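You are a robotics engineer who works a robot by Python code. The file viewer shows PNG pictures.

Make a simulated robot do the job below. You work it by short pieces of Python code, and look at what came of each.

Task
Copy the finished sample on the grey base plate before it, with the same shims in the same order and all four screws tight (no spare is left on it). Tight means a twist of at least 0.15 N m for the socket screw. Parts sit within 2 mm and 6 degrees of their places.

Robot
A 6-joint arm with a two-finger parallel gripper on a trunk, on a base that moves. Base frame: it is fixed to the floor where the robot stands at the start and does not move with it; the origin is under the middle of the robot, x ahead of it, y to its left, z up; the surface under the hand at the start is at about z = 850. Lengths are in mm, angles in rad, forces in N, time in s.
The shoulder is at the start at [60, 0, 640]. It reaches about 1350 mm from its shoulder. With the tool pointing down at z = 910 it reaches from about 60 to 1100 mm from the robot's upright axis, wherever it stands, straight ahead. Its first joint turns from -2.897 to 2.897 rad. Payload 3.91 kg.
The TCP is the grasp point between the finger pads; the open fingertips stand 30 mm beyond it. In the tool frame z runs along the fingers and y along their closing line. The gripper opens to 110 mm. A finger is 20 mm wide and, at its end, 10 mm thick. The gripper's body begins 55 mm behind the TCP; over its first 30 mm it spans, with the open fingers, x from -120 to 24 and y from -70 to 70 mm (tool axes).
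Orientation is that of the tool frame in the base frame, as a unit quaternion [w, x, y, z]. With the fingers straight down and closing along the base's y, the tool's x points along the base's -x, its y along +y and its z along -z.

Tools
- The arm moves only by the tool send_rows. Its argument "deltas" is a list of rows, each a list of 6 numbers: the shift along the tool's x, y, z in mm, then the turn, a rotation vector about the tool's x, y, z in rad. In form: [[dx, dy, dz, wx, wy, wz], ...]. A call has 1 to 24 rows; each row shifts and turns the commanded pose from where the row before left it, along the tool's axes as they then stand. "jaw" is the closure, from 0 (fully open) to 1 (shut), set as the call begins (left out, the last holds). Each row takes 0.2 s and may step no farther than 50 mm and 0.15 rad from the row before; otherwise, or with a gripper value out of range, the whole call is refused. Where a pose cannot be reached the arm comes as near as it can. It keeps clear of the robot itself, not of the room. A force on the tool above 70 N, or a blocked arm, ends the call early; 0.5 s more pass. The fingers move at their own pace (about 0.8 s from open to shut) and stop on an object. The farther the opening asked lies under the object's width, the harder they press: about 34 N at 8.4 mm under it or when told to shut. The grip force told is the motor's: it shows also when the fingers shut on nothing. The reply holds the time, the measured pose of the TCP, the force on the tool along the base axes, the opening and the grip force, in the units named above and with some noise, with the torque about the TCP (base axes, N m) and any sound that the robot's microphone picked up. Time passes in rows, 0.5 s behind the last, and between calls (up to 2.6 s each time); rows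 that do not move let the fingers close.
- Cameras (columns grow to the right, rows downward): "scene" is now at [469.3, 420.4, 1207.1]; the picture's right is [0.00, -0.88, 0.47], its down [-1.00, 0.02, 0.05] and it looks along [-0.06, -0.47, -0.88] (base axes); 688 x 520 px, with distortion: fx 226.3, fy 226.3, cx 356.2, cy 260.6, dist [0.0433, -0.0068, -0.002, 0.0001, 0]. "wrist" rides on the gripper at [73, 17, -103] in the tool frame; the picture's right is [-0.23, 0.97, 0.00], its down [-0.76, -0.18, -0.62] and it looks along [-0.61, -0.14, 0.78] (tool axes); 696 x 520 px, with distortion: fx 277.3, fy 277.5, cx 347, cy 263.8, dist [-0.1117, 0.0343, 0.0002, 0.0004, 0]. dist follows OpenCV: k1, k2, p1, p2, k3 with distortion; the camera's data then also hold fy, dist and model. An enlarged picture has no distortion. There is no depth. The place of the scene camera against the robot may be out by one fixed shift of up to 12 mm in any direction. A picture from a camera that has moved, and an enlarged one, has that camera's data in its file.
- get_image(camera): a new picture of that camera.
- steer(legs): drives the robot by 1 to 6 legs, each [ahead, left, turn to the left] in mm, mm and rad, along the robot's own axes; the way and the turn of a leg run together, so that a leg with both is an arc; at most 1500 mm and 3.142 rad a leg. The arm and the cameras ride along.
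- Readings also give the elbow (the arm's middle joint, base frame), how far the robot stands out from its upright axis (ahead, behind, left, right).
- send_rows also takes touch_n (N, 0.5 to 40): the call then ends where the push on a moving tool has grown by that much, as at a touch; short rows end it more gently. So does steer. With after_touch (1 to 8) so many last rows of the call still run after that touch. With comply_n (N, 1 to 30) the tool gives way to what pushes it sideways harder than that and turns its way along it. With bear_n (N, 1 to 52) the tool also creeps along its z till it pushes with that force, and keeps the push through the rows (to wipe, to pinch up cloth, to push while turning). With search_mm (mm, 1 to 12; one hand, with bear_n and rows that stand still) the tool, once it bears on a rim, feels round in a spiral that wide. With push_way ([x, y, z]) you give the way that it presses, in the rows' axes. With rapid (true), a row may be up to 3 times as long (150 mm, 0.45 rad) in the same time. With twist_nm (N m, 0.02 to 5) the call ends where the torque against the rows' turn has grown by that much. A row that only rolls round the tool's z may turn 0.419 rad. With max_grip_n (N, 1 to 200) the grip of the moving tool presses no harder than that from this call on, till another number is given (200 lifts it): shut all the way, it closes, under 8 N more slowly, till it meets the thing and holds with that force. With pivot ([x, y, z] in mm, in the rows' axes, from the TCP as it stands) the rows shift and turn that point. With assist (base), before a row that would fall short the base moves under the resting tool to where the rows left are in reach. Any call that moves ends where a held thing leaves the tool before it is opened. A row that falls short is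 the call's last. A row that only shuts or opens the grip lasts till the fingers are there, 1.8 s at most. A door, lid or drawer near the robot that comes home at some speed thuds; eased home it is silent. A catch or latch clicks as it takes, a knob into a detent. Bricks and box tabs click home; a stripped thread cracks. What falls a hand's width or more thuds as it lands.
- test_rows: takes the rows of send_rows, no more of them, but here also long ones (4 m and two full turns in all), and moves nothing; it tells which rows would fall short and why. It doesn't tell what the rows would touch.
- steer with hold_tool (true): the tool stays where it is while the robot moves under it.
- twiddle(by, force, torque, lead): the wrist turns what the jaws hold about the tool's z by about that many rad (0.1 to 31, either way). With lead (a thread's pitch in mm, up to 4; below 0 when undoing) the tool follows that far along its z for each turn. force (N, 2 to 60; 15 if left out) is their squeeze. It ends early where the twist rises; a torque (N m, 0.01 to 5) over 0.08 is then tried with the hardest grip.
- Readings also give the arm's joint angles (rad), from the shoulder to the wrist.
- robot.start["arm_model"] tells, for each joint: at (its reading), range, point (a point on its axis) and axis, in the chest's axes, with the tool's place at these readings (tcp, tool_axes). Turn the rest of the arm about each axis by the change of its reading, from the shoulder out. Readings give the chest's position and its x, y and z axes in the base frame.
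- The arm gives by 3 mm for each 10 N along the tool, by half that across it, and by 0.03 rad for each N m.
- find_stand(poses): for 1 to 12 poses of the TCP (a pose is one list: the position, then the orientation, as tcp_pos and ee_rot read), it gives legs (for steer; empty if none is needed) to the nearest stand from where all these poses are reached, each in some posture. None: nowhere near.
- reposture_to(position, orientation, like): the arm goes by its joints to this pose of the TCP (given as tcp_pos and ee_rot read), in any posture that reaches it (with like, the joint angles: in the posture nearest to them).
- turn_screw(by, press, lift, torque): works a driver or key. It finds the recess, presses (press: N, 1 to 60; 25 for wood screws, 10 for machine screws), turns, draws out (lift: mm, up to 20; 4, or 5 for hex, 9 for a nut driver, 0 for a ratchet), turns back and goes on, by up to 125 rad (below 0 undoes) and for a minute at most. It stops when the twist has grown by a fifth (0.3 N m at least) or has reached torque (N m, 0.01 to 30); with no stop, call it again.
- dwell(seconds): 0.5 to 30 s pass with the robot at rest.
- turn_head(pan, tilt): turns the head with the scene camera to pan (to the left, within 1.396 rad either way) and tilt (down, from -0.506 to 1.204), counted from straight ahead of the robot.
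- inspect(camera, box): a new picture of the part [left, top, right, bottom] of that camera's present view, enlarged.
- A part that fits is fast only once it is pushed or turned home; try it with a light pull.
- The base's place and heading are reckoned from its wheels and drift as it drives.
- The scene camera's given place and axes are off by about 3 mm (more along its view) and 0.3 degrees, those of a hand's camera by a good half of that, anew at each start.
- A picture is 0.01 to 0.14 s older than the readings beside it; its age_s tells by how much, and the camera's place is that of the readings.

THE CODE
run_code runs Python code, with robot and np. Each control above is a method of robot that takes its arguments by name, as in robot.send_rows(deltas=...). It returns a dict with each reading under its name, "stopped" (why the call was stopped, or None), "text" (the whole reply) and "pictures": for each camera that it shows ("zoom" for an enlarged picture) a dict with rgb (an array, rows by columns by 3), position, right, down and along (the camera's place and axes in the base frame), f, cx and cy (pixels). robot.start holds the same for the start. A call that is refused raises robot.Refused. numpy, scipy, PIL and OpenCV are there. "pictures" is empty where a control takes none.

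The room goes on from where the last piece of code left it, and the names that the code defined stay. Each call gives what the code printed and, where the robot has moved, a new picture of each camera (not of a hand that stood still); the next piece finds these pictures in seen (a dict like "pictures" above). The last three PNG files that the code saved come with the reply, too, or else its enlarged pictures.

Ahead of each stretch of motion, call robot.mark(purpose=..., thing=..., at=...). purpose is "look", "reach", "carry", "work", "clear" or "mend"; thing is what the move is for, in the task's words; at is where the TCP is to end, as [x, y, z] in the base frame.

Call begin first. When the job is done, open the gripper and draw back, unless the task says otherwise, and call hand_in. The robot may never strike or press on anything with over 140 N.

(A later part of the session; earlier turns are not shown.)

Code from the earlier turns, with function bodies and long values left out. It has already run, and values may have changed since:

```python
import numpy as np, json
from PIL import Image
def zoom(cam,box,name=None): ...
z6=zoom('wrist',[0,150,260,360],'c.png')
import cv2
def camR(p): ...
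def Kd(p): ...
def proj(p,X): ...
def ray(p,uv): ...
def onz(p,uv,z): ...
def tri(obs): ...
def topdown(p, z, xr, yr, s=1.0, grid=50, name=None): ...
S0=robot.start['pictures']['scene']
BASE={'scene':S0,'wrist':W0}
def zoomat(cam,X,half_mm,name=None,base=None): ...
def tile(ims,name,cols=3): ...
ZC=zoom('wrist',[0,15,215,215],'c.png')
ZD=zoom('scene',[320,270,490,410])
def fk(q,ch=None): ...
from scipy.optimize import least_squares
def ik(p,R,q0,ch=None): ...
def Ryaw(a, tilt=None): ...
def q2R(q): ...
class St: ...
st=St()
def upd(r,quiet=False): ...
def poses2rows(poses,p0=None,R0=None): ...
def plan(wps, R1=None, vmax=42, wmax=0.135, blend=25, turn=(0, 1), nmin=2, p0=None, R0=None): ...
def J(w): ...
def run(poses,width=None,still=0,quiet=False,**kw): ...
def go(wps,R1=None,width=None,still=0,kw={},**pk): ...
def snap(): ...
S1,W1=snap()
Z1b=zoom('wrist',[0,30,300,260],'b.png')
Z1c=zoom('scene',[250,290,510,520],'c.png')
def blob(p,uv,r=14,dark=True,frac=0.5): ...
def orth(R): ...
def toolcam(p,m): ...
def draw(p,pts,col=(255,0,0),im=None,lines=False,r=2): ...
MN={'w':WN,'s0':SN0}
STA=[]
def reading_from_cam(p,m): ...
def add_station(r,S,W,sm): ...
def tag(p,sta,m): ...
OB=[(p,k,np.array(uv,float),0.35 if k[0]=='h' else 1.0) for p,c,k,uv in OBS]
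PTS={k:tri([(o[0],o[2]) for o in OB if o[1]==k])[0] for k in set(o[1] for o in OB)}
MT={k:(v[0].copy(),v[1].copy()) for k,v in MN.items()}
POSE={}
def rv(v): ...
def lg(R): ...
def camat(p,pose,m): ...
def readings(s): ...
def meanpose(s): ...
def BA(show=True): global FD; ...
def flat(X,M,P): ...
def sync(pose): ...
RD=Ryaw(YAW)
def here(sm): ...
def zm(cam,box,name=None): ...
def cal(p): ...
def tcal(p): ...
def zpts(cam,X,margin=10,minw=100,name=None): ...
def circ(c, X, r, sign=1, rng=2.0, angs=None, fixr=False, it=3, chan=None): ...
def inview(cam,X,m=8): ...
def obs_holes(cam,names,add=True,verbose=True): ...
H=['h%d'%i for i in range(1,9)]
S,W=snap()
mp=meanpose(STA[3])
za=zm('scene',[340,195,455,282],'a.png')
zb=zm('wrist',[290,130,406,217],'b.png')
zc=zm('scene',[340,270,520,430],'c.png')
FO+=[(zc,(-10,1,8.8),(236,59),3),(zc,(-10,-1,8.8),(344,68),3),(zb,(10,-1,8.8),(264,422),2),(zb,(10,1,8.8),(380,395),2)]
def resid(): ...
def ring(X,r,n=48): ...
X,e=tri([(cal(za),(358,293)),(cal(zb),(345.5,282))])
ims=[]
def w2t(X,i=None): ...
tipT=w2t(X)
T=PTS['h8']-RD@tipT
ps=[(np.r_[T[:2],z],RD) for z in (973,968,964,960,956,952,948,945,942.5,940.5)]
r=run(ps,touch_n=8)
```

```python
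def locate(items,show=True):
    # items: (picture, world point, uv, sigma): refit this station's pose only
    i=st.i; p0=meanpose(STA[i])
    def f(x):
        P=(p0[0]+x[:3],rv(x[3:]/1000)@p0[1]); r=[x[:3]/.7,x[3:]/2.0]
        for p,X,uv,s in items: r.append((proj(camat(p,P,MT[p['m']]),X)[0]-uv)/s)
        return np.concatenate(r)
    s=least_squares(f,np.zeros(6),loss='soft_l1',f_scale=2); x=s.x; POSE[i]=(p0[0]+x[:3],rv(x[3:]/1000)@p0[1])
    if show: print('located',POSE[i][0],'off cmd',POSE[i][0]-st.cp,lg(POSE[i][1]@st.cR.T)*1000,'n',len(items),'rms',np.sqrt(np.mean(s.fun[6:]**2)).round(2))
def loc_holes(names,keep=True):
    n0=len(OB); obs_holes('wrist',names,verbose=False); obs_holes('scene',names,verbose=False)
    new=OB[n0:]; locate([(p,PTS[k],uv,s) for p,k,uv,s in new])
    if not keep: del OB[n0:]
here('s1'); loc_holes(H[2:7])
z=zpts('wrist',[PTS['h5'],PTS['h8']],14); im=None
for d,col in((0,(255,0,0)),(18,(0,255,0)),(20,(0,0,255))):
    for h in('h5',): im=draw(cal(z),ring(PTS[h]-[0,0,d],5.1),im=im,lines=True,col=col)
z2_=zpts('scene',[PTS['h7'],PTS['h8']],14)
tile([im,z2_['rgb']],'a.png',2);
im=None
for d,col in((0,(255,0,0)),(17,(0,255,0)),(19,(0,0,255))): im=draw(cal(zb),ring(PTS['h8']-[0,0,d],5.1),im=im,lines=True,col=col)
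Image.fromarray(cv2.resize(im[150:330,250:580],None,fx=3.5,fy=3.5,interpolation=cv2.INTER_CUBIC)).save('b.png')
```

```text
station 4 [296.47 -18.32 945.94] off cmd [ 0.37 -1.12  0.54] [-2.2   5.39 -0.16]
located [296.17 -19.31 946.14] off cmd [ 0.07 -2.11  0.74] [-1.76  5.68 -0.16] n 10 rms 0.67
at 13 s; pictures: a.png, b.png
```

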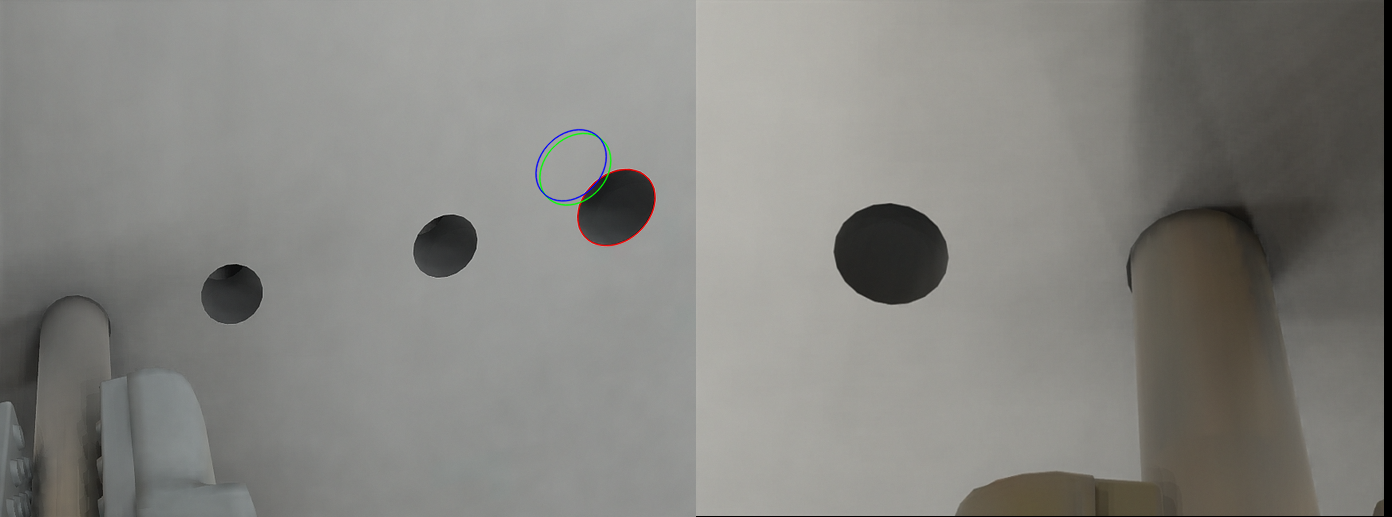

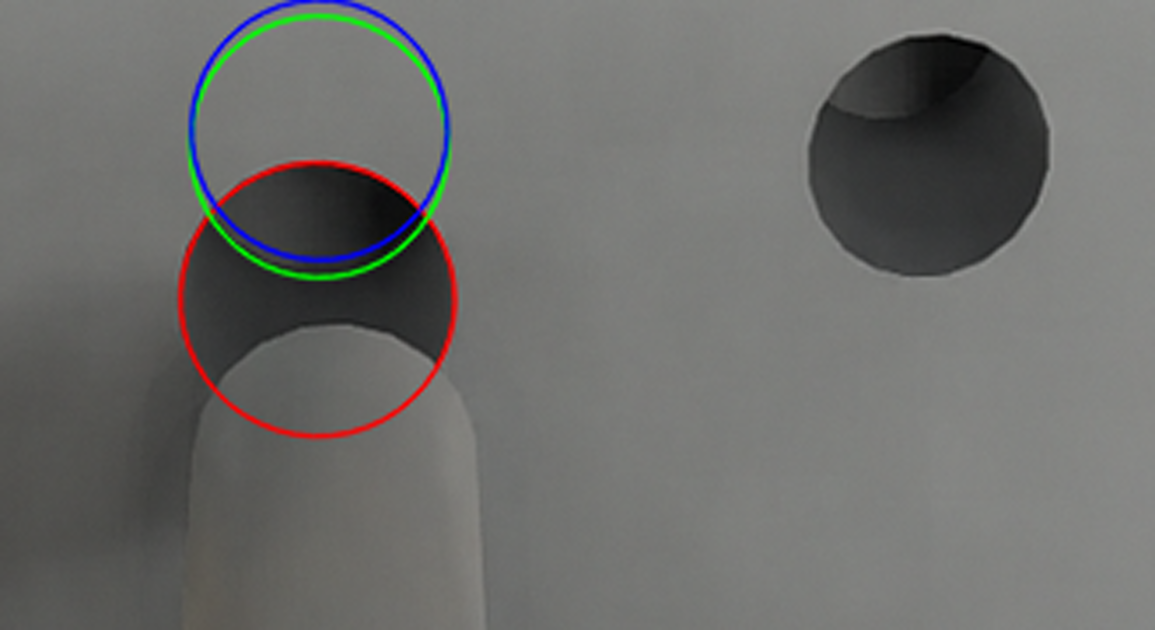

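```python
sync(POSE[4])
robot.mark(purpose='clear',thing='dowel',at=(st.cp+[0,0,45]).tolist())
r=run([],width=32,still=1)
T=np.r_[PTS['d3'][:2],941]
robot.mark(purpose='reach',thing='dowel',at=T.tolist())
r=go([st.cp+[0,0,54],T+[0,0,59],T],RD,blend=18)
here('s1')
za=zpts('wrist',[PTS['d3'],PTS['d3']-[0,0,56]],12); zb=zpts('scene',[PTS['d3'],PTS['d3']-[0,0,56]],25)
def showpts(zs,W=(),Tl=(),name='a.png'):
    ims=[]
    for z in zs:
        im=z['rgb'].copy()
        if len(W): im=draw(cal(z),W,im=im)
        if len(Tl): im=draw(tcal(z),Tl,im=im,col=(0,0,255))
        ims.append(im)
    tile(ims,name,len(zs))
showpts([za,zb],[PTS['d3']],[[0,0,POSE[st.i][0][2]-PTS['d3'][2]],[0,0,30],[0,0,54]])
```

```text
t 13.8 p [296.5 -17.1 945.2] err [ 0.33  2.21 -0.94] rerr(mrad) [-0.73  2.18  2.24] F [-0.6, -1.1, 0.9] T [0.0, -0.01, -0.02] w 32.0 g 0.0 stop None
    ['mean force: [0.03, -0.06, -0.4]', "joints allow a turn about the tool's z of: [3.142, -2.793]"]
t 17.8 p [298.7 377.  939.7] err [ 0.19 -1.11 -1.3 ] rerr(mrad) [-1.62 -6.11  2.08] F [-0.3, 0.2, -0.1] T [0.0, -0.01, 0.02] w 32.0 g 0.0 stop None
    ["joints allow a turn about the tool's z of: [2.094, -3.84]"]
station 5 [298.29 376.99 939.04] off cmd [-0.23 -1.12 -1.96] [-0.69 -6.    1.  ]
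at 18 s; pictures: scene, wrist, a.png
```

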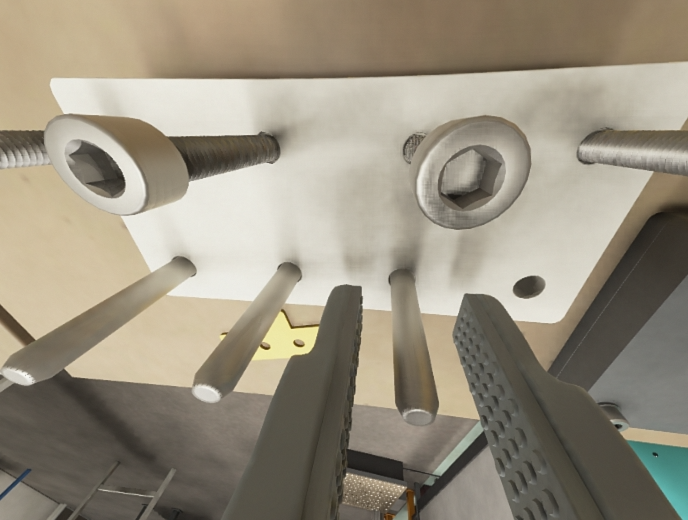

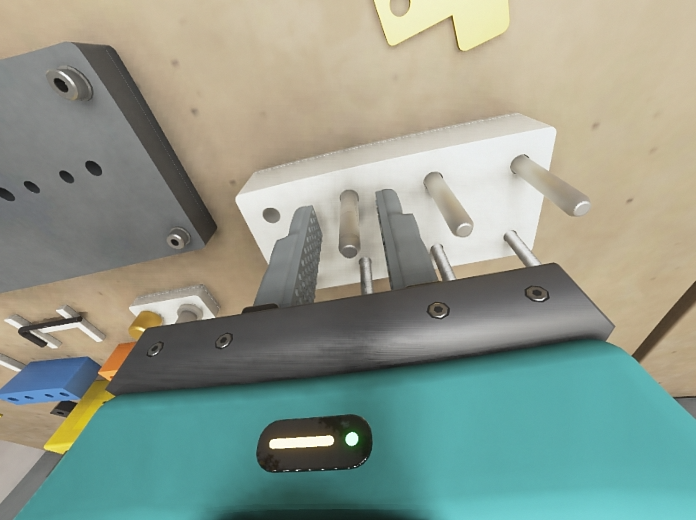

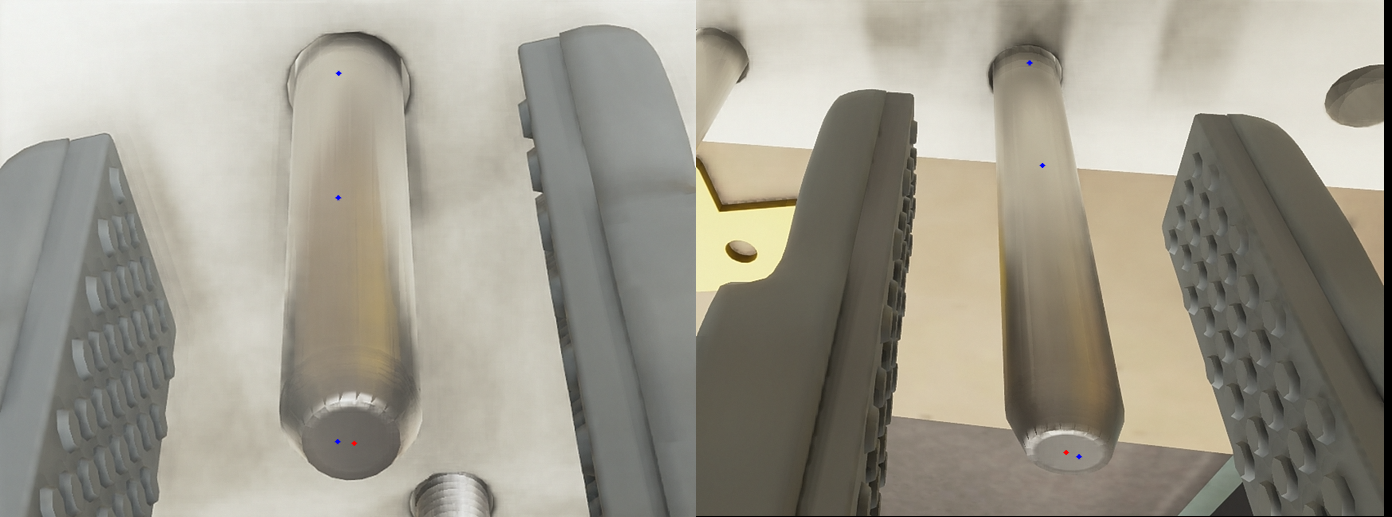

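```python
def pick_dowel(d,h):
    sync(POSE[st.i])
    r=run([(np.r_[PTS[d][:2],940.5],RD)],width=0,still=3)
    assert 7<r['width']<11
    T=np.r_[PTS[h][:2],973]
    robot.mark(purpose='carry',thing='dowel',at=T.tolist())
    r=go([st.cp+[0,0,66],T+[0,0,25],T],RD,blend=[22,25])
    here('s1')
Xd,e=tri([(cal(za),(351,441)),(cal(zb),(1063-696,450))]); print(Xd-PTS['d3'],e)
PTS['d3n']=Xd
pick_dowel('d3n','h5'); loc_holes([h for h in H if h not in('h5','h8')])
def tipviews(h,zt=85):
    P=POSE[st.i]; X=P[0]+P[1]@np.array([0,0,zt]); zs=[zpts(c,[PTS[h],X],25) for c in('scene','wrist')]; ims=[]
    for z in zs:
        im=draw(cal(z),ring(PTS[h],5.1),lines=True); im=draw(cal(z),ring(X,4.95),im=im,lines=True,col=(0,255,0)); ims.append(im)
    tile(ims,'a.png',2); print('nominal tip - hole',X-PTS[h]); return zs
zs=tipviews('h5')
```

```text
[-0.12 -0.01 -0.16] [0.18, 0.18]
t 18.6 p [299.  380.4 940.4] err [ 0.6   2.31 -0.1 ] rerr(mrad) [-2.25  3.87  0.09] F [0.4, 0.2, 0.7] T [0.02, 0.0, -0.02] w 9.0 g 34.1 stop None
    ['mean force: [0.08, -0.22, -0.11]', "joints allow a turn about the tool's z of: [2.094, -3.84]"]
t 22.2 p [283.7  58.7 974.7] err [-1.95  2.53  1.7 ] rerr(mrad) [-0.25  3.99  0.09] F [0.6, 0.1, -1.0] T [-0.02, -0.03, 0.01] w 9.0 g 33.9 stop None
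    ["joints allow a turn about the tool's z of: [2.793, -3.142]"]
station 6 [284.24  57.45 975.03] off cmd [-1.41  1.28  2.03] [-0.75  4.14  0.66]
located [283.85  56.82 974.79] off cmd [-1.8   0.65  1.79] [-1.42  4.41  0.81] n 12 rms 0.74
nominal tip - hole [-2.17  0.53 14.51]
at 22 s; pictures: scene, wrist, a.png
```

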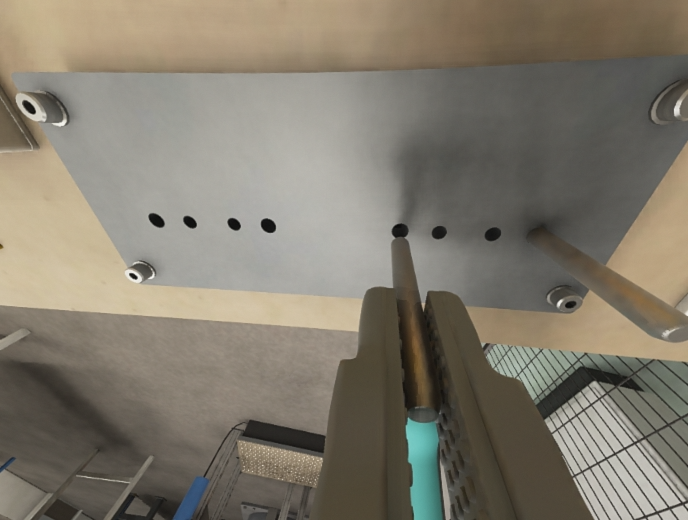

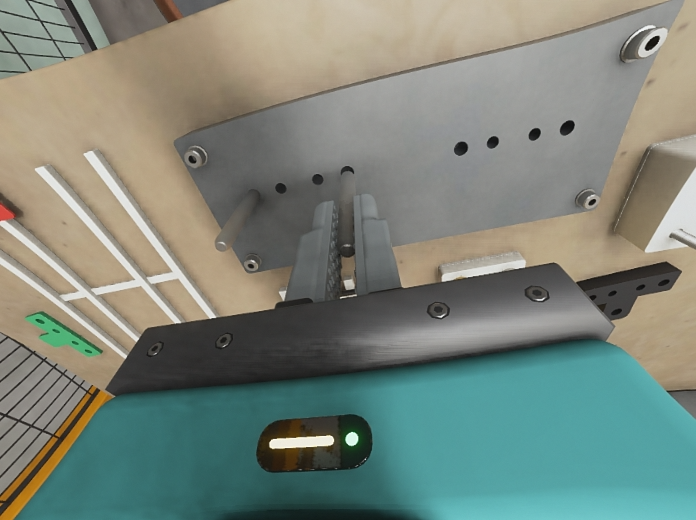

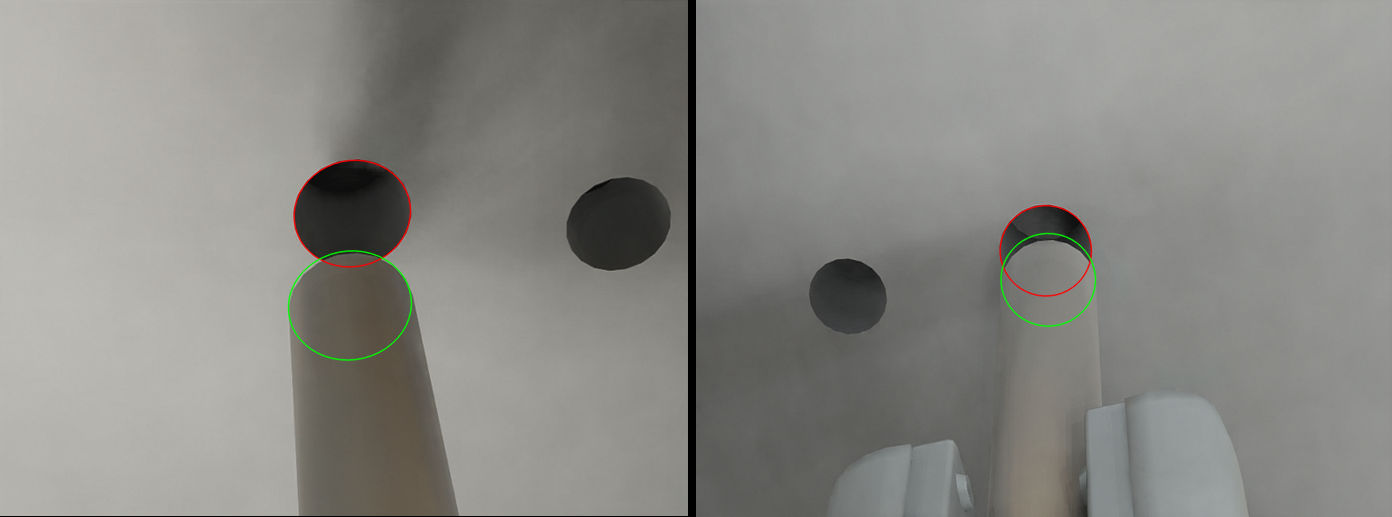

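```python
def descend(dxy,zs,touch,dR=None,**kw):
    # dxy: sideways correction, zs: drops from the present command
    R=st.cR if dR is None else dR@st.cR; p0=st.cp.copy()
    ps=[(p0+np.r_[dxy,-d],R) for d in zs]
    r=run(ps,touch_n=touch,**kw)
    if r['stopped']: st.cp=np.r_[ps[-1][0][:2],st.p[2]]
    return r
robot.mark(purpose='carry',thing='dowel',at=[*PTS['h5'][:2],944])
r=descend([2.0,-0.5],[3,7,11,15,19,23,27,30,32.5,34.5],8,dR=rv([.001,-.002,0]))
```

```text
t 24.8 p [286.   57.4 944.2] err [-1.65  1.73  5.7 ] rerr(mrad) [0.62 8.11 0.09] F [0.2, 0.9, -0.7] T [0.03, 0.01, -0.02] w 9.0 g 34.1 stop stopped in row 10: the force on the tool changed by as much as was asked; the commanded pose now lies on the row's line, as far along as the tool got
    ["joints allow a turn about the tool's z of: [2.793, -3.142]", "stopped in row 10: the force on the tool changed by as much as was asked; the commanded pose now lies on the row's line, as far along as the tool got"]
at 25 s; pictures: scene, wrist
```

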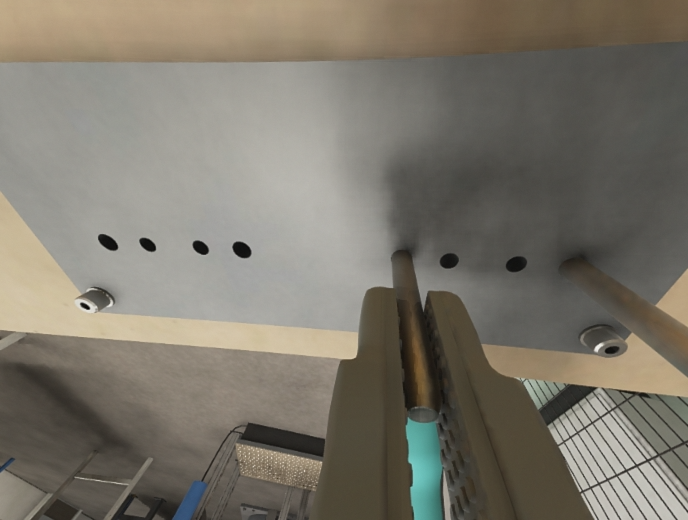

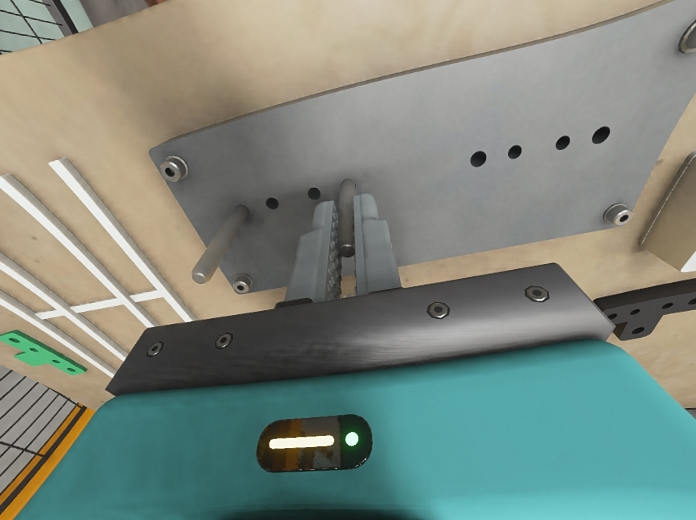

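```python
st.cp=np.array([286.2,56.3,944.0]); st.cR=rv([-.0005,.002,.0006])@RD
def next_dowel(d):
    robot.mark(purpose='clear',thing='dowel',at=(st.cp+[0,0,45]).tolist())
    run([],width=32,still=1,quiet=True)
    T=np.r_[PTS[d][:2],941]
    robot.mark(purpose='reach',thing='dowel',at=T.tolist())
    go([st.cp+[0,0,56],T+[0,0,59],T],RD,blend=18)
    here('s1')
    za=zpts('wrist',[PTS[d],PTS[d]-[0,0,56]],12); zb=zpts('scene',[PTS[d],PTS[d]-[0,0,56]],25)
    showpts([za,zb],[PTS[d]],[[0,0,POSE[st.i][0][2]-PTS[d][2]],[0,0,30],[0,0,54]]); return za,zb
za,zb=next_dowel('d2')
```

```text
t 29.5 p [292.3 428.9 941.2] err [0.46 1.31 0.2 ] rerr(mrad) [-0.25  3.99 -1.91] F [0.3, -0.4, 0.6] T [-0.01, 0.02, 0.03] w 31.8 g 0.1 stop None
    ["joints allow a turn about the tool's z of: [1.92, -3.84]"]
station 7 [293.21 428.03 941.12] off cmd [1.37 0.43 0.12] [ 1.27  3.69 -0.97]
at 30 s; pictures: scene, wrist, a.png
```

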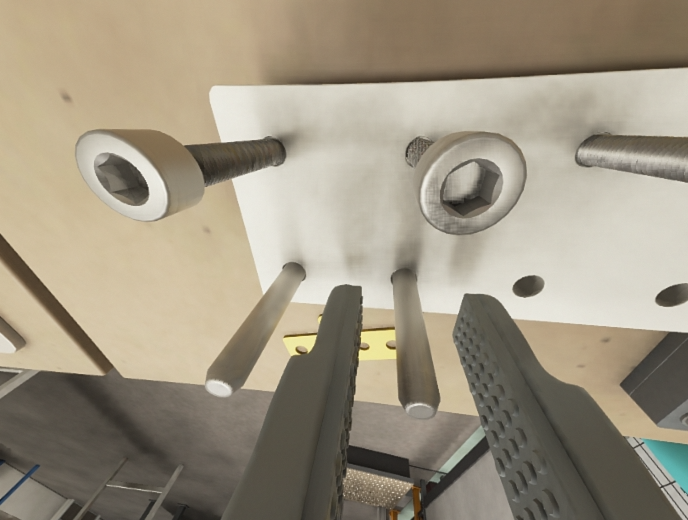

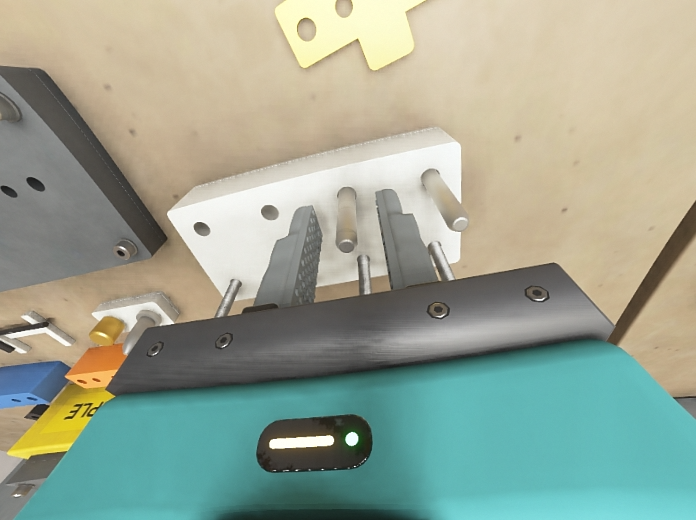

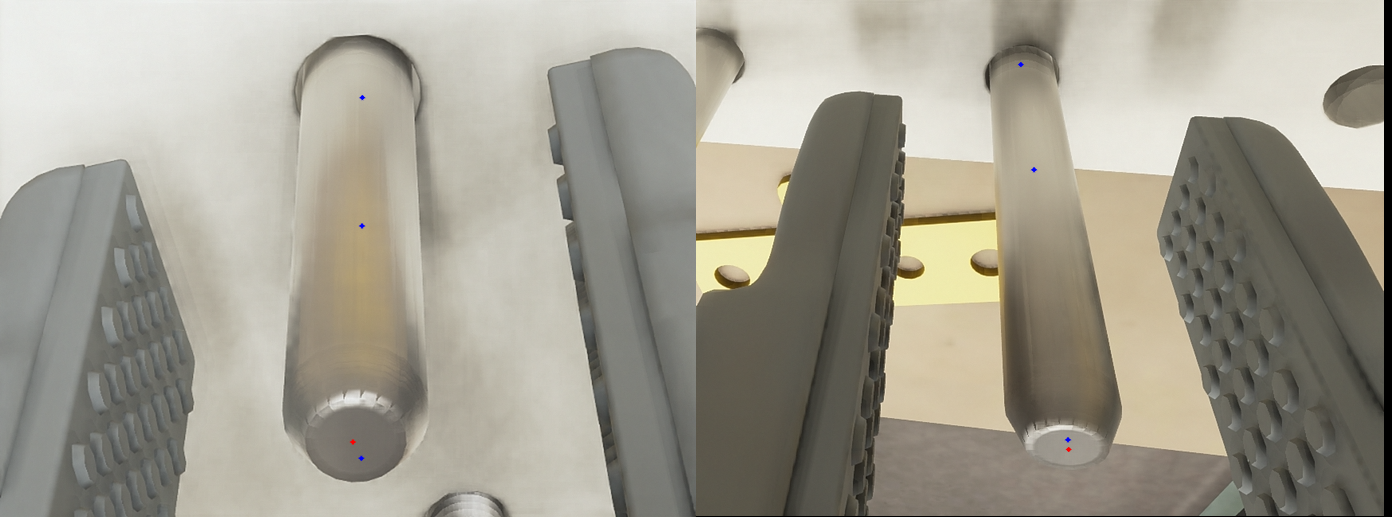

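```python
def pick_dowel(h):
    r=run([],width=0,still=2)
    assert 7<r['width']<11
    T=np.r_[PTS[h][:2],973]
    robot.mark(purpose='carry',thing='dowel',at=T.tolist())
    r=go([st.cp+[0,0,66],T+[0,0,25],T],RD,blend=[22,25])
    here('s1')
pick_dowel('h4'); loc_holes(['h1','h2','h3','h6','h7'])
zs=tipviews('h4',85.3)
```

```text
t 30.3 p [292.2 428.6 940.7] err [ 0.36  1.01 -0.3 ] rerr(mrad) [ 0.25 -3.99  0.09] F [-0.6, -0.7, -0.8] T [-0.01, 0.02, -0.04] w 8.8 g 33.8 stop None
    ['mean force: [0.18, 0.09, -0.05]', "joints allow a turn about the tool's z of: [1.92, -3.84]"]
t 33.8 p [274.1 142.6 971.9] err [-0.48  3.03 -1.1 ] rerr(mrad) [-1.87 -2.12  0.09] F [-0.1, 0.2, -0.7] T [0.04, 0.0, -0.02] w 8.8 g 33.9 stop None
    ["joints allow a turn about the tool's z of: [2.443, -3.316]"]
station 8 [274.16 140.73 971.64] off cmd [-0.41  1.16 -1.36] [-1.   -2.03 -0.63]
located [274.01 140.07 971.51] off cmd [-0.57  0.5  -1.49] [ 0.24 -1.68 -0.19] n 10 rms 0.41
nominal tip - hole [-0.43  0.52 10.93]
at 34 s; pictures: scene, wrist, a.png
```

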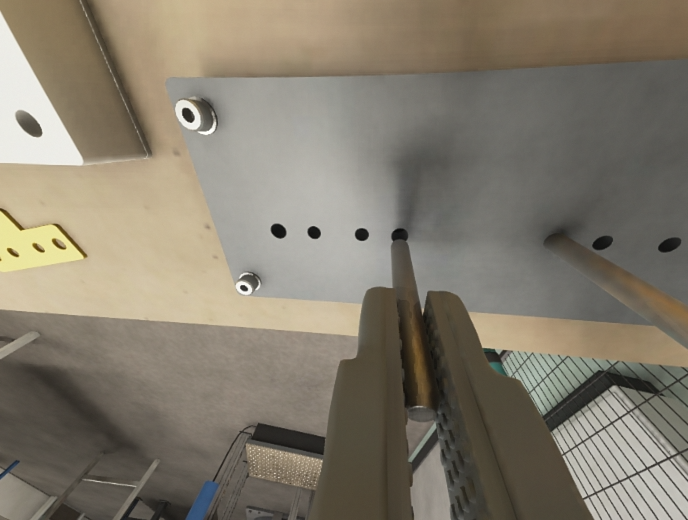

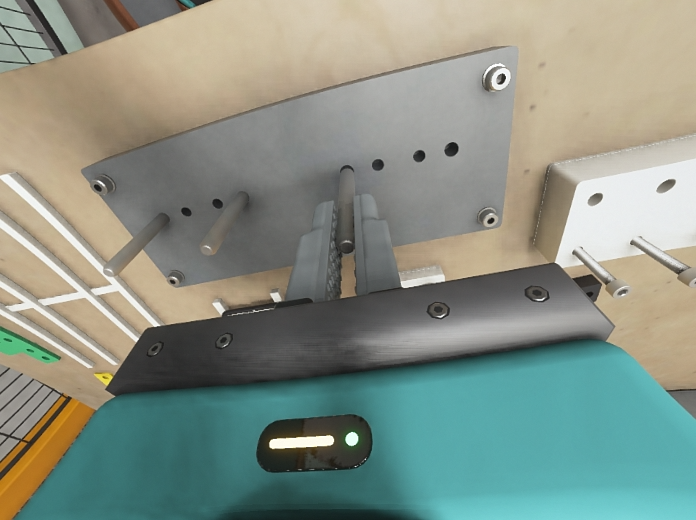

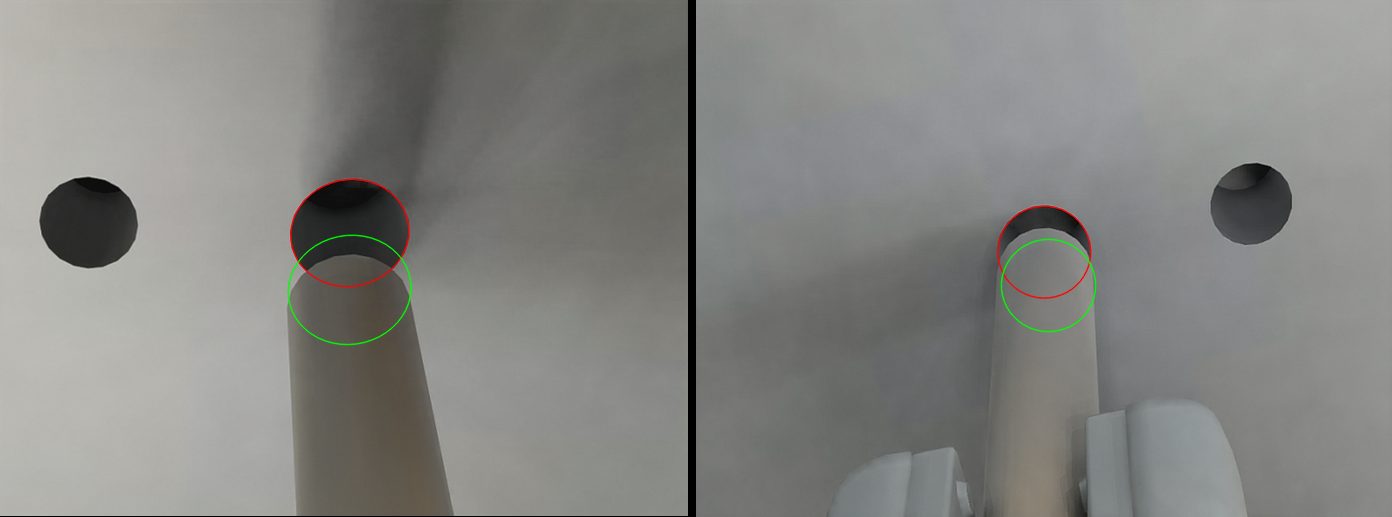

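```python
robot.mark(purpose='carry',thing='dowel',at=[*PTS['h4'][:2],944])
r=descend([2.0,-0.35],[2,5,9,13,17,21,24,27,29,31],8)
if r['stopped'] and st.p[2]<947.5:
    za,zb=next_dowel('d1')
```

```text
t 36.2 p [276.1 138.7 945.5] err [-0.48 -0.52  3.5 ] rerr(mrad) [3.99 0.25 0.09] F [-2.1, 2.8, 6.0] T [0.23, 0.15, -0.02] w 8.8 g 34.4 stop None
    ["joints allow a turn about the tool's z of: [2.443, -3.316]"]
at 36 s; pictures: scene, wrist
```

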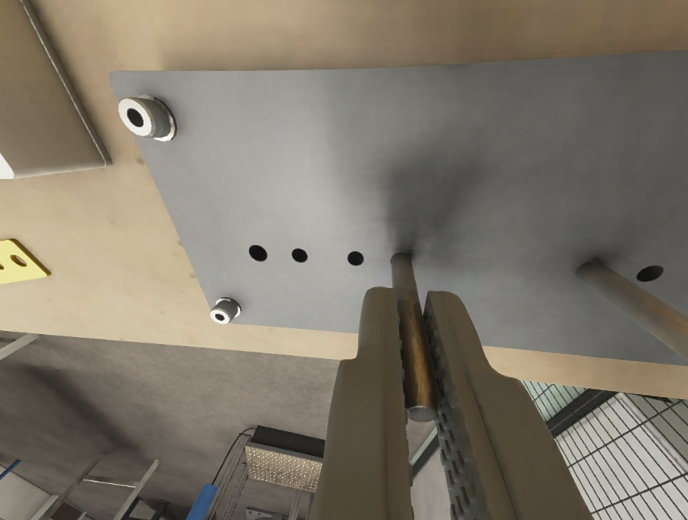

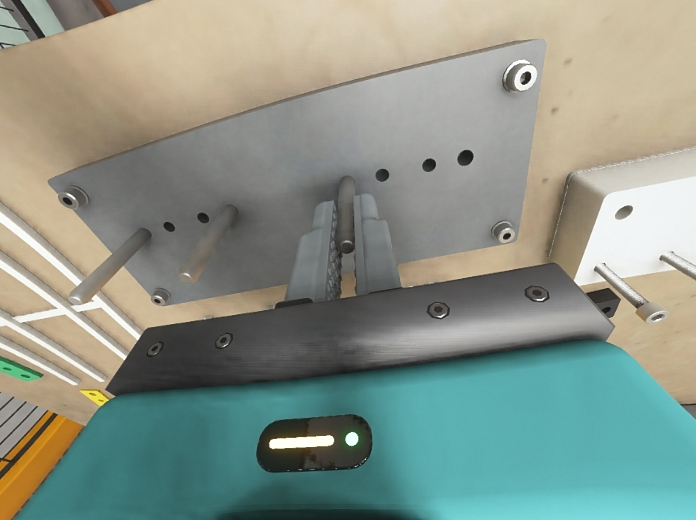

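```python
za,zb=next_dowel('d1')
ZPale=[zpts('wrist',[[198+a,452+b,853] for a in(-30,30) for b in(-55,55)],5)]
```

```text
t 41.1 p [287.2 478.5 939.5] err [ 1.89  0.75 -1.5 ] rerr(mrad) [-0.25  3.99 -1.91] F [0.7, 1.0, 0.2] T [0.03, 0.01, 0.01] w 31.9 g 0.0 stop None
    ["joints allow a turn about the tool's z of: [1.92, -4.014]"]
station 9 [287.26 477.53 939.82] off cmd [ 1.96 -0.21 -1.18] [ 0.83  3.75 -1.76]
at 41 s; pictures: scene, wrist, a.png
```

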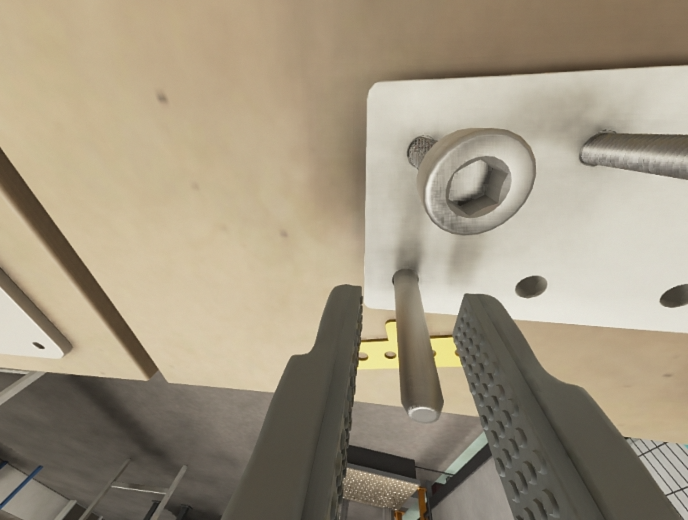

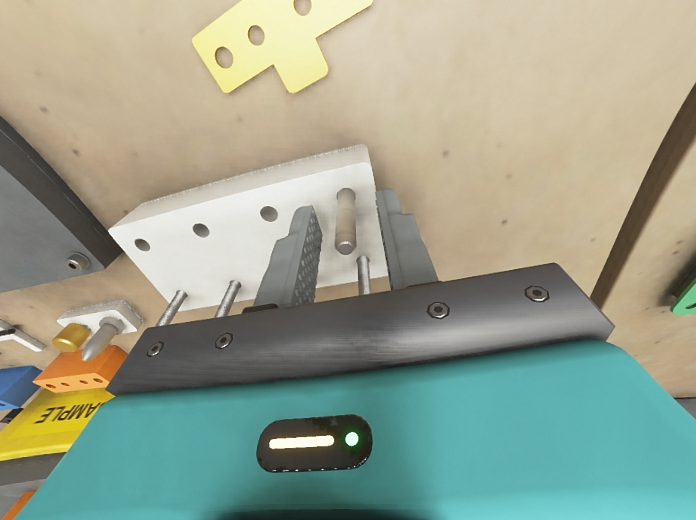

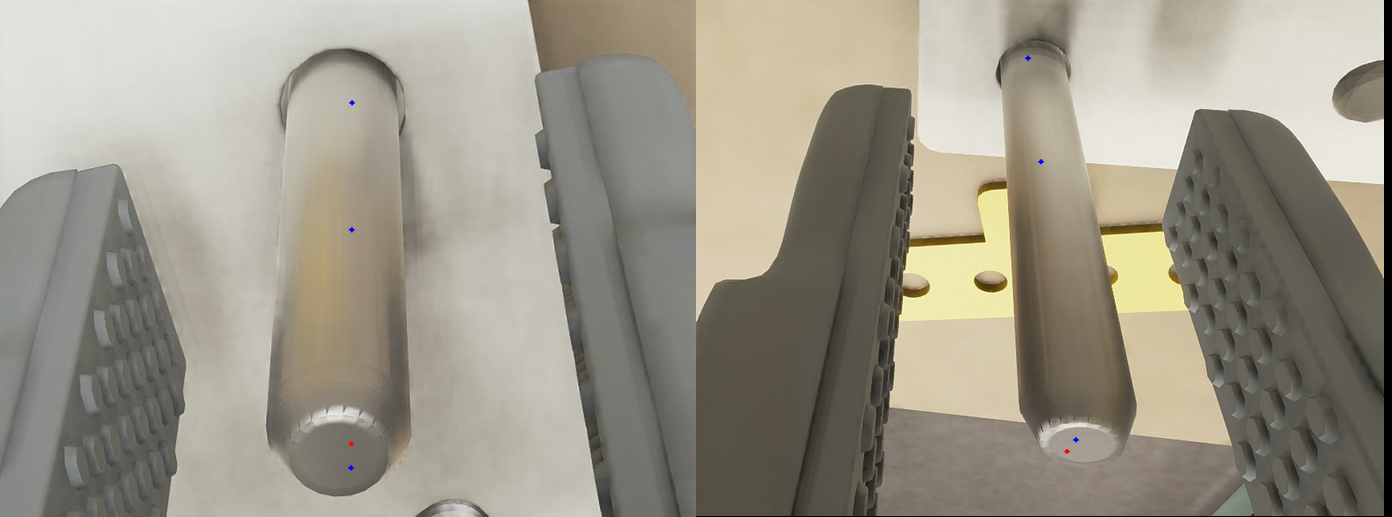

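```python
pick_dowel('h1'); loc_holes(['h2','h3','h6','h7'])
zs=tipviews('h1',84)
```

```text
t 41.8 p [287.2 478.4 939.3] err [ 1.89  0.65 -1.7 ] rerr(mrad) [-1.74 -4.12 -1.91] F [-0.5, 0.2, 0.5] T [-0.03, 0.05, -0.01] w 8.8 g 34.4 stop None
    ['mean force: [-0.36, -0.12, 0.06]', "joints allow a turn about the tool's z of: [1.92, -4.014]"]
t 45.4 p [265.8 214.2 970.8] err [ 1.25 -0.79 -2.2 ] rerr(mrad) [ 0.38 -5.99 -1.91] F [0.5, 0.4, -0.5] T [0.01, -0.03, 0.01] w 8.8 g 34.6 stop None
    ["joints allow a turn about the tool's z of: [2.269, -3.665]"]
station 10 [266.01 214.18 971.3 ] off cmd [ 1.46 -0.81 -1.7 ] [ 1.93 -4.82 -1.5 ]
located [265.48 214.34 971.43] off cmd [ 0.92 -0.66 -1.57] [ 1.05 -4.56 -1.3 ] n 6 rms 0.36
nominal tip - hole [ 1.31 -0.57 12.12]
at 45 s; pictures: scene, wrist, a.png
```

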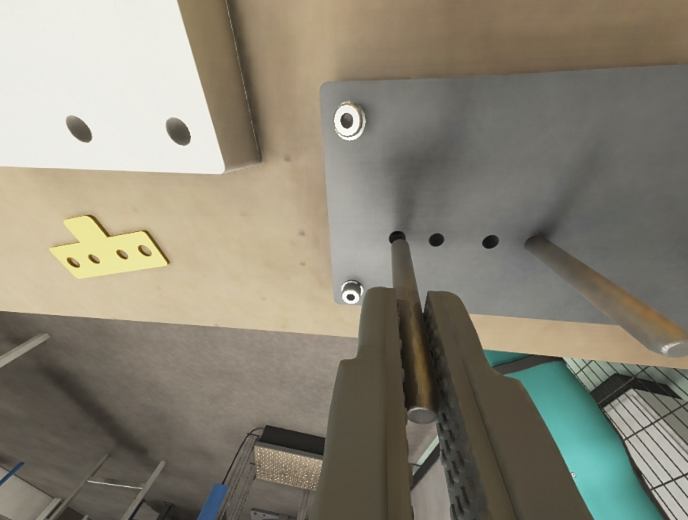

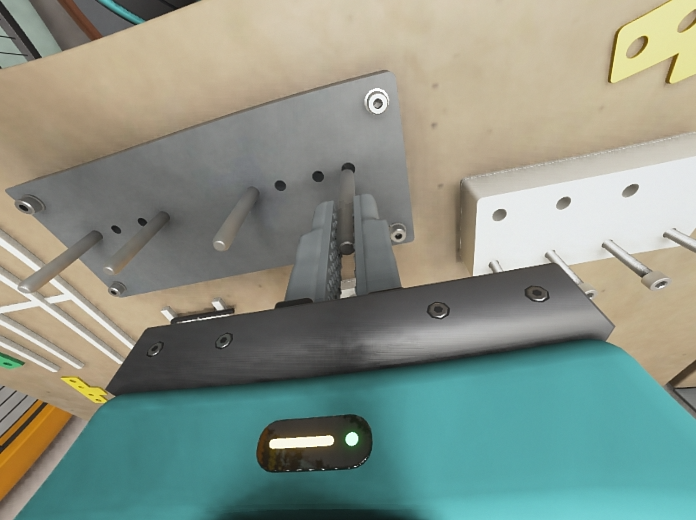

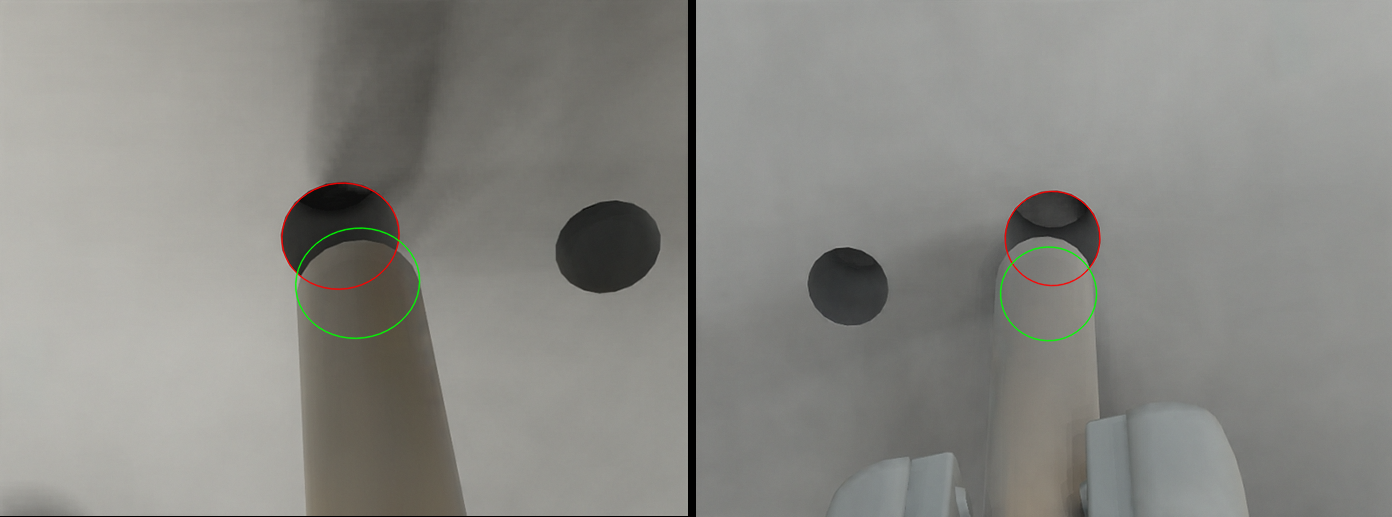

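```python
zb1=zpts('scene',[[308,240,885]],30); zb2=zpts('wrist',[[210,230,885]],30)
Zsta10=dict(S=BASE['scene'],W=BASE['wrist'],pale=zm('scene',[40,195,180,300]))
robot.mark(purpose='carry',thing='dowel',at=[*PTS['h1'][:2],944])
r=descend([0.1,0.85],[2,5,9,13,17,21,24,27,29,31],8)
import glob,os
print(sorted(os.listdir('.'))[:30])
topdown(cal(S0),875.3,(150,400),(-120,300),2.6,name='a.png');
```

```text
t 47.6 p [265.7 215.7 944.2] err [ 1.05 -0.14  2.2 ] rerr(mrad) [ 4.12 -1.74 -1.91] F [-1.6, 1.6, 5.7] T [0.03, 0.13, 0.01] w 8.8 g 34.8 stop None
    ["joints allow a turn about the tool's z of: [2.269, -3.665]"]
['.link', '.mark', '.new', '.shown', 'a.png', 'b.png', 'c.png', 'now.json', 'pics', 'printed.txt']
at 48 s; pictures: scene, wrist, a.png
```

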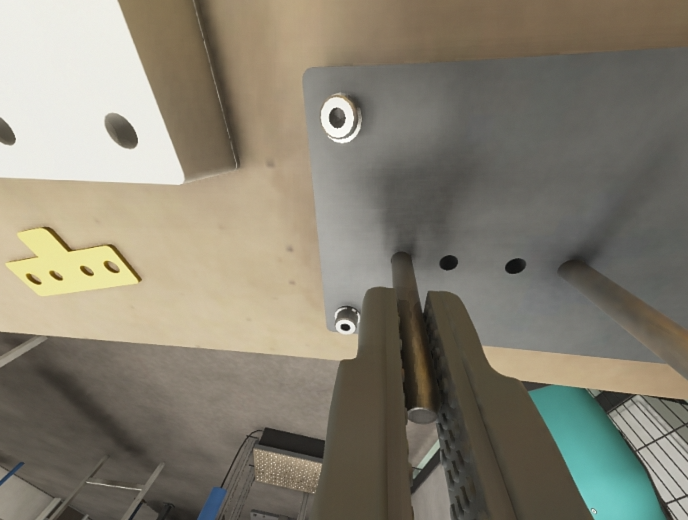

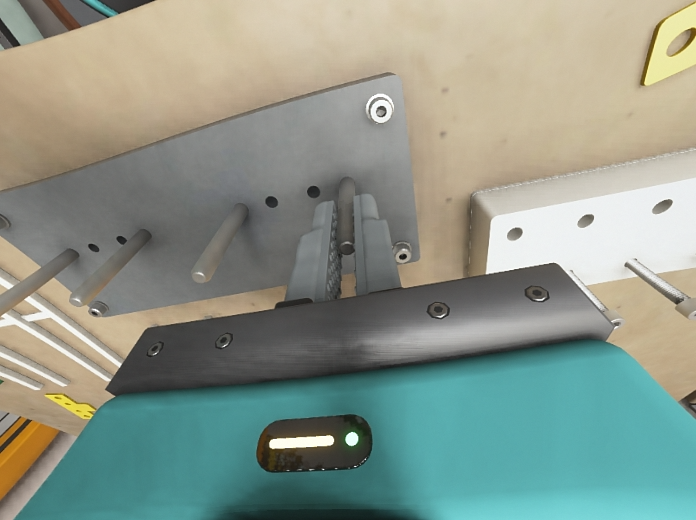

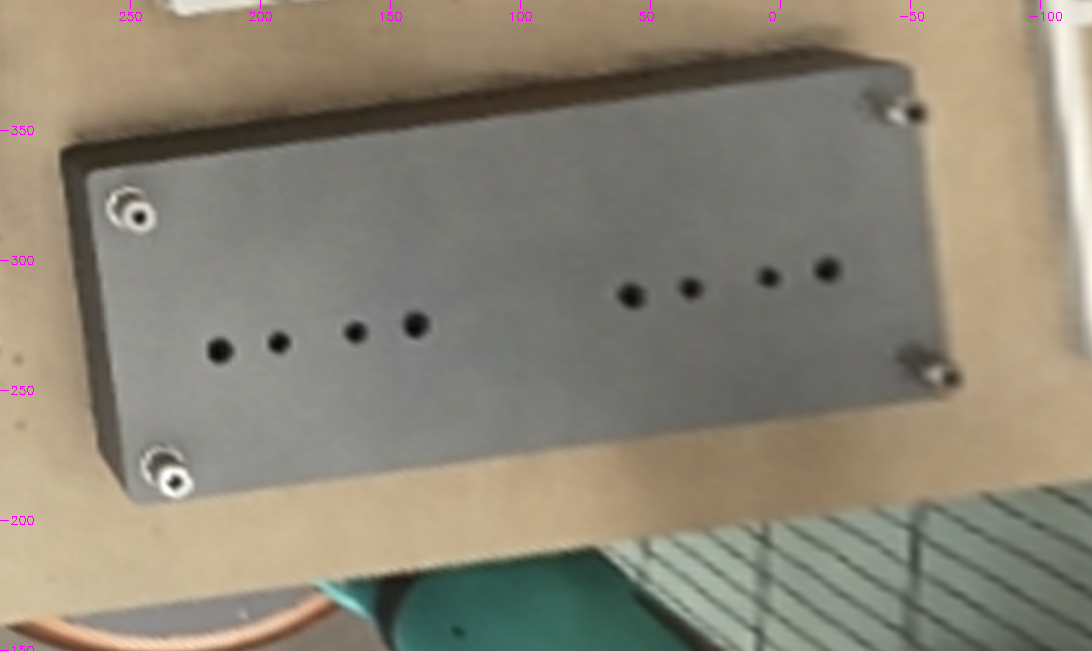

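```python
PC=np.mean([PTS[h] for h in H],0); U=PTS['h1']-PTS['h8']; U[2]=0; U/=np.linalg.norm(U); V=np.array([U[1],-U[0],0]); YAW=np.arctan2(-U[0],U[1]); print(PC,U,V,YAW)
def pl(X): X=np.array(X)-PC; return np.stack([X@V,X@U,X[...,2]],-1)
bolts={'fl':[(ZD,(173,460)),(ZC,(347,76)),(Z1b,(491,86)),(Z1c,(122,478))],'bl':[(ZD,(147,253)),(ZC,(506,303)),(Z1b,(617,369)),(Z1c,(116,189))],'br':[(ZD,(573,102)),(ZC,(143,476)),(Z1b,(83,491)),(Z1c,(628,58))],'fr':[(ZD,(584,258)),(Z1c,(622,221))]}
for k,v in bolts.items():
    X,e=tri([(cal(p),uv) for p,uv in v]); print(k,X,pl(X),e)
Z002=dict(S0); Z002.update(f=677.6,fy=677.6,cx=43.9,cy=690.0,dist=np.zeros(5)); c=cal(Z002)
for zt in (930,940,950,960):
    P=onz(c,[(35,152),(63,428),(483,439)],zt); print(zt,P.ravel(),np.linalg.norm(P[0]-P[1]),np.linalg.norm(P[2]-P[1]))
```

```text
[280.11  97.87 875.29] [-0.13  0.99  0.  ] [0.99 0.13 0.  ] 0.13206699407669636
fl [221.34 237.66 884.96] [-39.85 146.32   9.67] [0.2, 0.16, 0.05, 0.25]
bl [320.59 250.79 884.31] [ 60.26 146.27   9.03] [0.12, 0.54, 0.15, 0.67]
br [358.38 -40.2  883.49] [  59.4  -147.17    8.2 ] [0.25, 0.54, 0.63, 0.84]
fr [257.81 -57.1  882.19] [ -42.52 -150.68    6.9 ] [0.03, 0.03]
930 [694.01 272.14 930.   574.55 257.07 930.   620.8  -86.82 930.  ] 120.40599668721468 346.9919660140856
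940 [686.01 277.4  940.   570.8  262.86 940.   615.41 -68.81 940.  ] 116.12825559868789 334.664159831283
950 [678.02 282.65 950.   567.05 268.65 950.   610.01 -50.81 950.  ] 111.8505145101612 322.3363536484804
960 [670.03 287.91 960.   563.3  274.44 960.   604.62 -32.8  960.  ] 107.5727734216343 310.00854746567774
at 48 s; pictures: none, as the robot has not moved
```

```python
RD=Ryaw(YAW)
def wl(v,u,z): return np.r_[(PC+V*v+U*u)[:2],z]
def height(c,uv,v,u):
    d=ray(c,uv)[0]; o=np.array(c['position']); X=wl(v,u,0); t=(X[:2]-o[:2])@d[:2]/(d[:2]@d[:2]); P=o+t*d; return round(P[2],1),round(np.linalg.norm(P[:2]-X[:2]),1)
for n,uv,v,u in [('blue bot',(80,370),325,129),('blue top',(150,324),325,129),('red top',(158,320),325,129),('brk top',(186,302),325,129),('brk top R',(378,308),325,31),('dow',(218,247),340,118),('dow',(368,276),340,42),('scr',(275,253),340,95),('scr',(333,264),340,65),('pin',(399,54),384,80),
   ('or bot',(340,391),325,-31),('or top',(412,362),325,-31),('brk top',(470,352),325,-31),('dow',(492,303),340,-42),('scr',(530,303),340,-65),('pad',(579,199),384,-80)]:
    print(n,height(c,uv,v,u))
Za=dict(S0); 
# blocks from station 0: scene zoom [340,190,500,310] and wrist zoom z6
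print(z6['f'],z6['cx'],z6['cy'])
im=[topdown(cal(S0),zz,(430,590),(-140,200),2.5) for zz in (850,895,900)]; tile(im,'a.png',1)
def P3(*o): 
    X,e=tri([(cal(p),uv) for p,uv in o]); return X,e
for n,a,b,c_ in [('or1',(404,237),(495,237),(411,185)),('or4',(434,233),(415,265),(466,193)),('bl1',(467,221),(338,316),(515,187)),('bl4',(488,221),(264,335),(547,194))]:
    X,e=P3((S0,a),(z6,b),(S1,c_)); print(n,X,pl(X),e)
```

```text
blue bot (np.float64(965.1), np.float64(1.3))
blue top (np.float64(1011.8), np.float64(0.5))
red top (np.float64(1016.0), np.float64(0.1))
brk top (np.float64(1030.6), np.float64(0.2))
brk top R (np.float64(1033.6), np.float64(6.8))
dow (np.float64(1036.3), np.float64(0.7))
dow (np.float64(1036.3), np.float64(0.9))
scr (np.float64(1039.2), np.float64(0.6))
scr (np.float64(1038.9), np.float64(1.1))
pin (np.float64(1075.1), np.float64(3.2))
or bot (np.float64(965.9), np.float64(0.1))
or top (np.float64(1005.6), np.float64(0.4))
brk top (np.float64(1031.3), np.float64(4.7))
dow (np.float64(1036.0), np.float64(0.1))
scr (np.float64(1040.0), np.float64(0.7))
pad (np.float64(1052.4), np.float64(3.9))
624.8 876.8 280.2
or1 [489.29 146.38 887.42] [213.74  20.54  12.13] [1.37, 1.07, 0.52]
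or4 [498.09  72.95 890.6 ] [212.8  -53.41  15.31] [0.59, 1.62, 1.27]
bl1 [526.72 -18.67 892.92] [ 229.11 -148.     17.63] [1.44, 0.92, 1.17]
bl4 [529.8  -85.66 897.79] [ 223.34 -214.8    22.5 ] [0.65, 1.33, 1.72]
at 48 s; pictures: a.png
```

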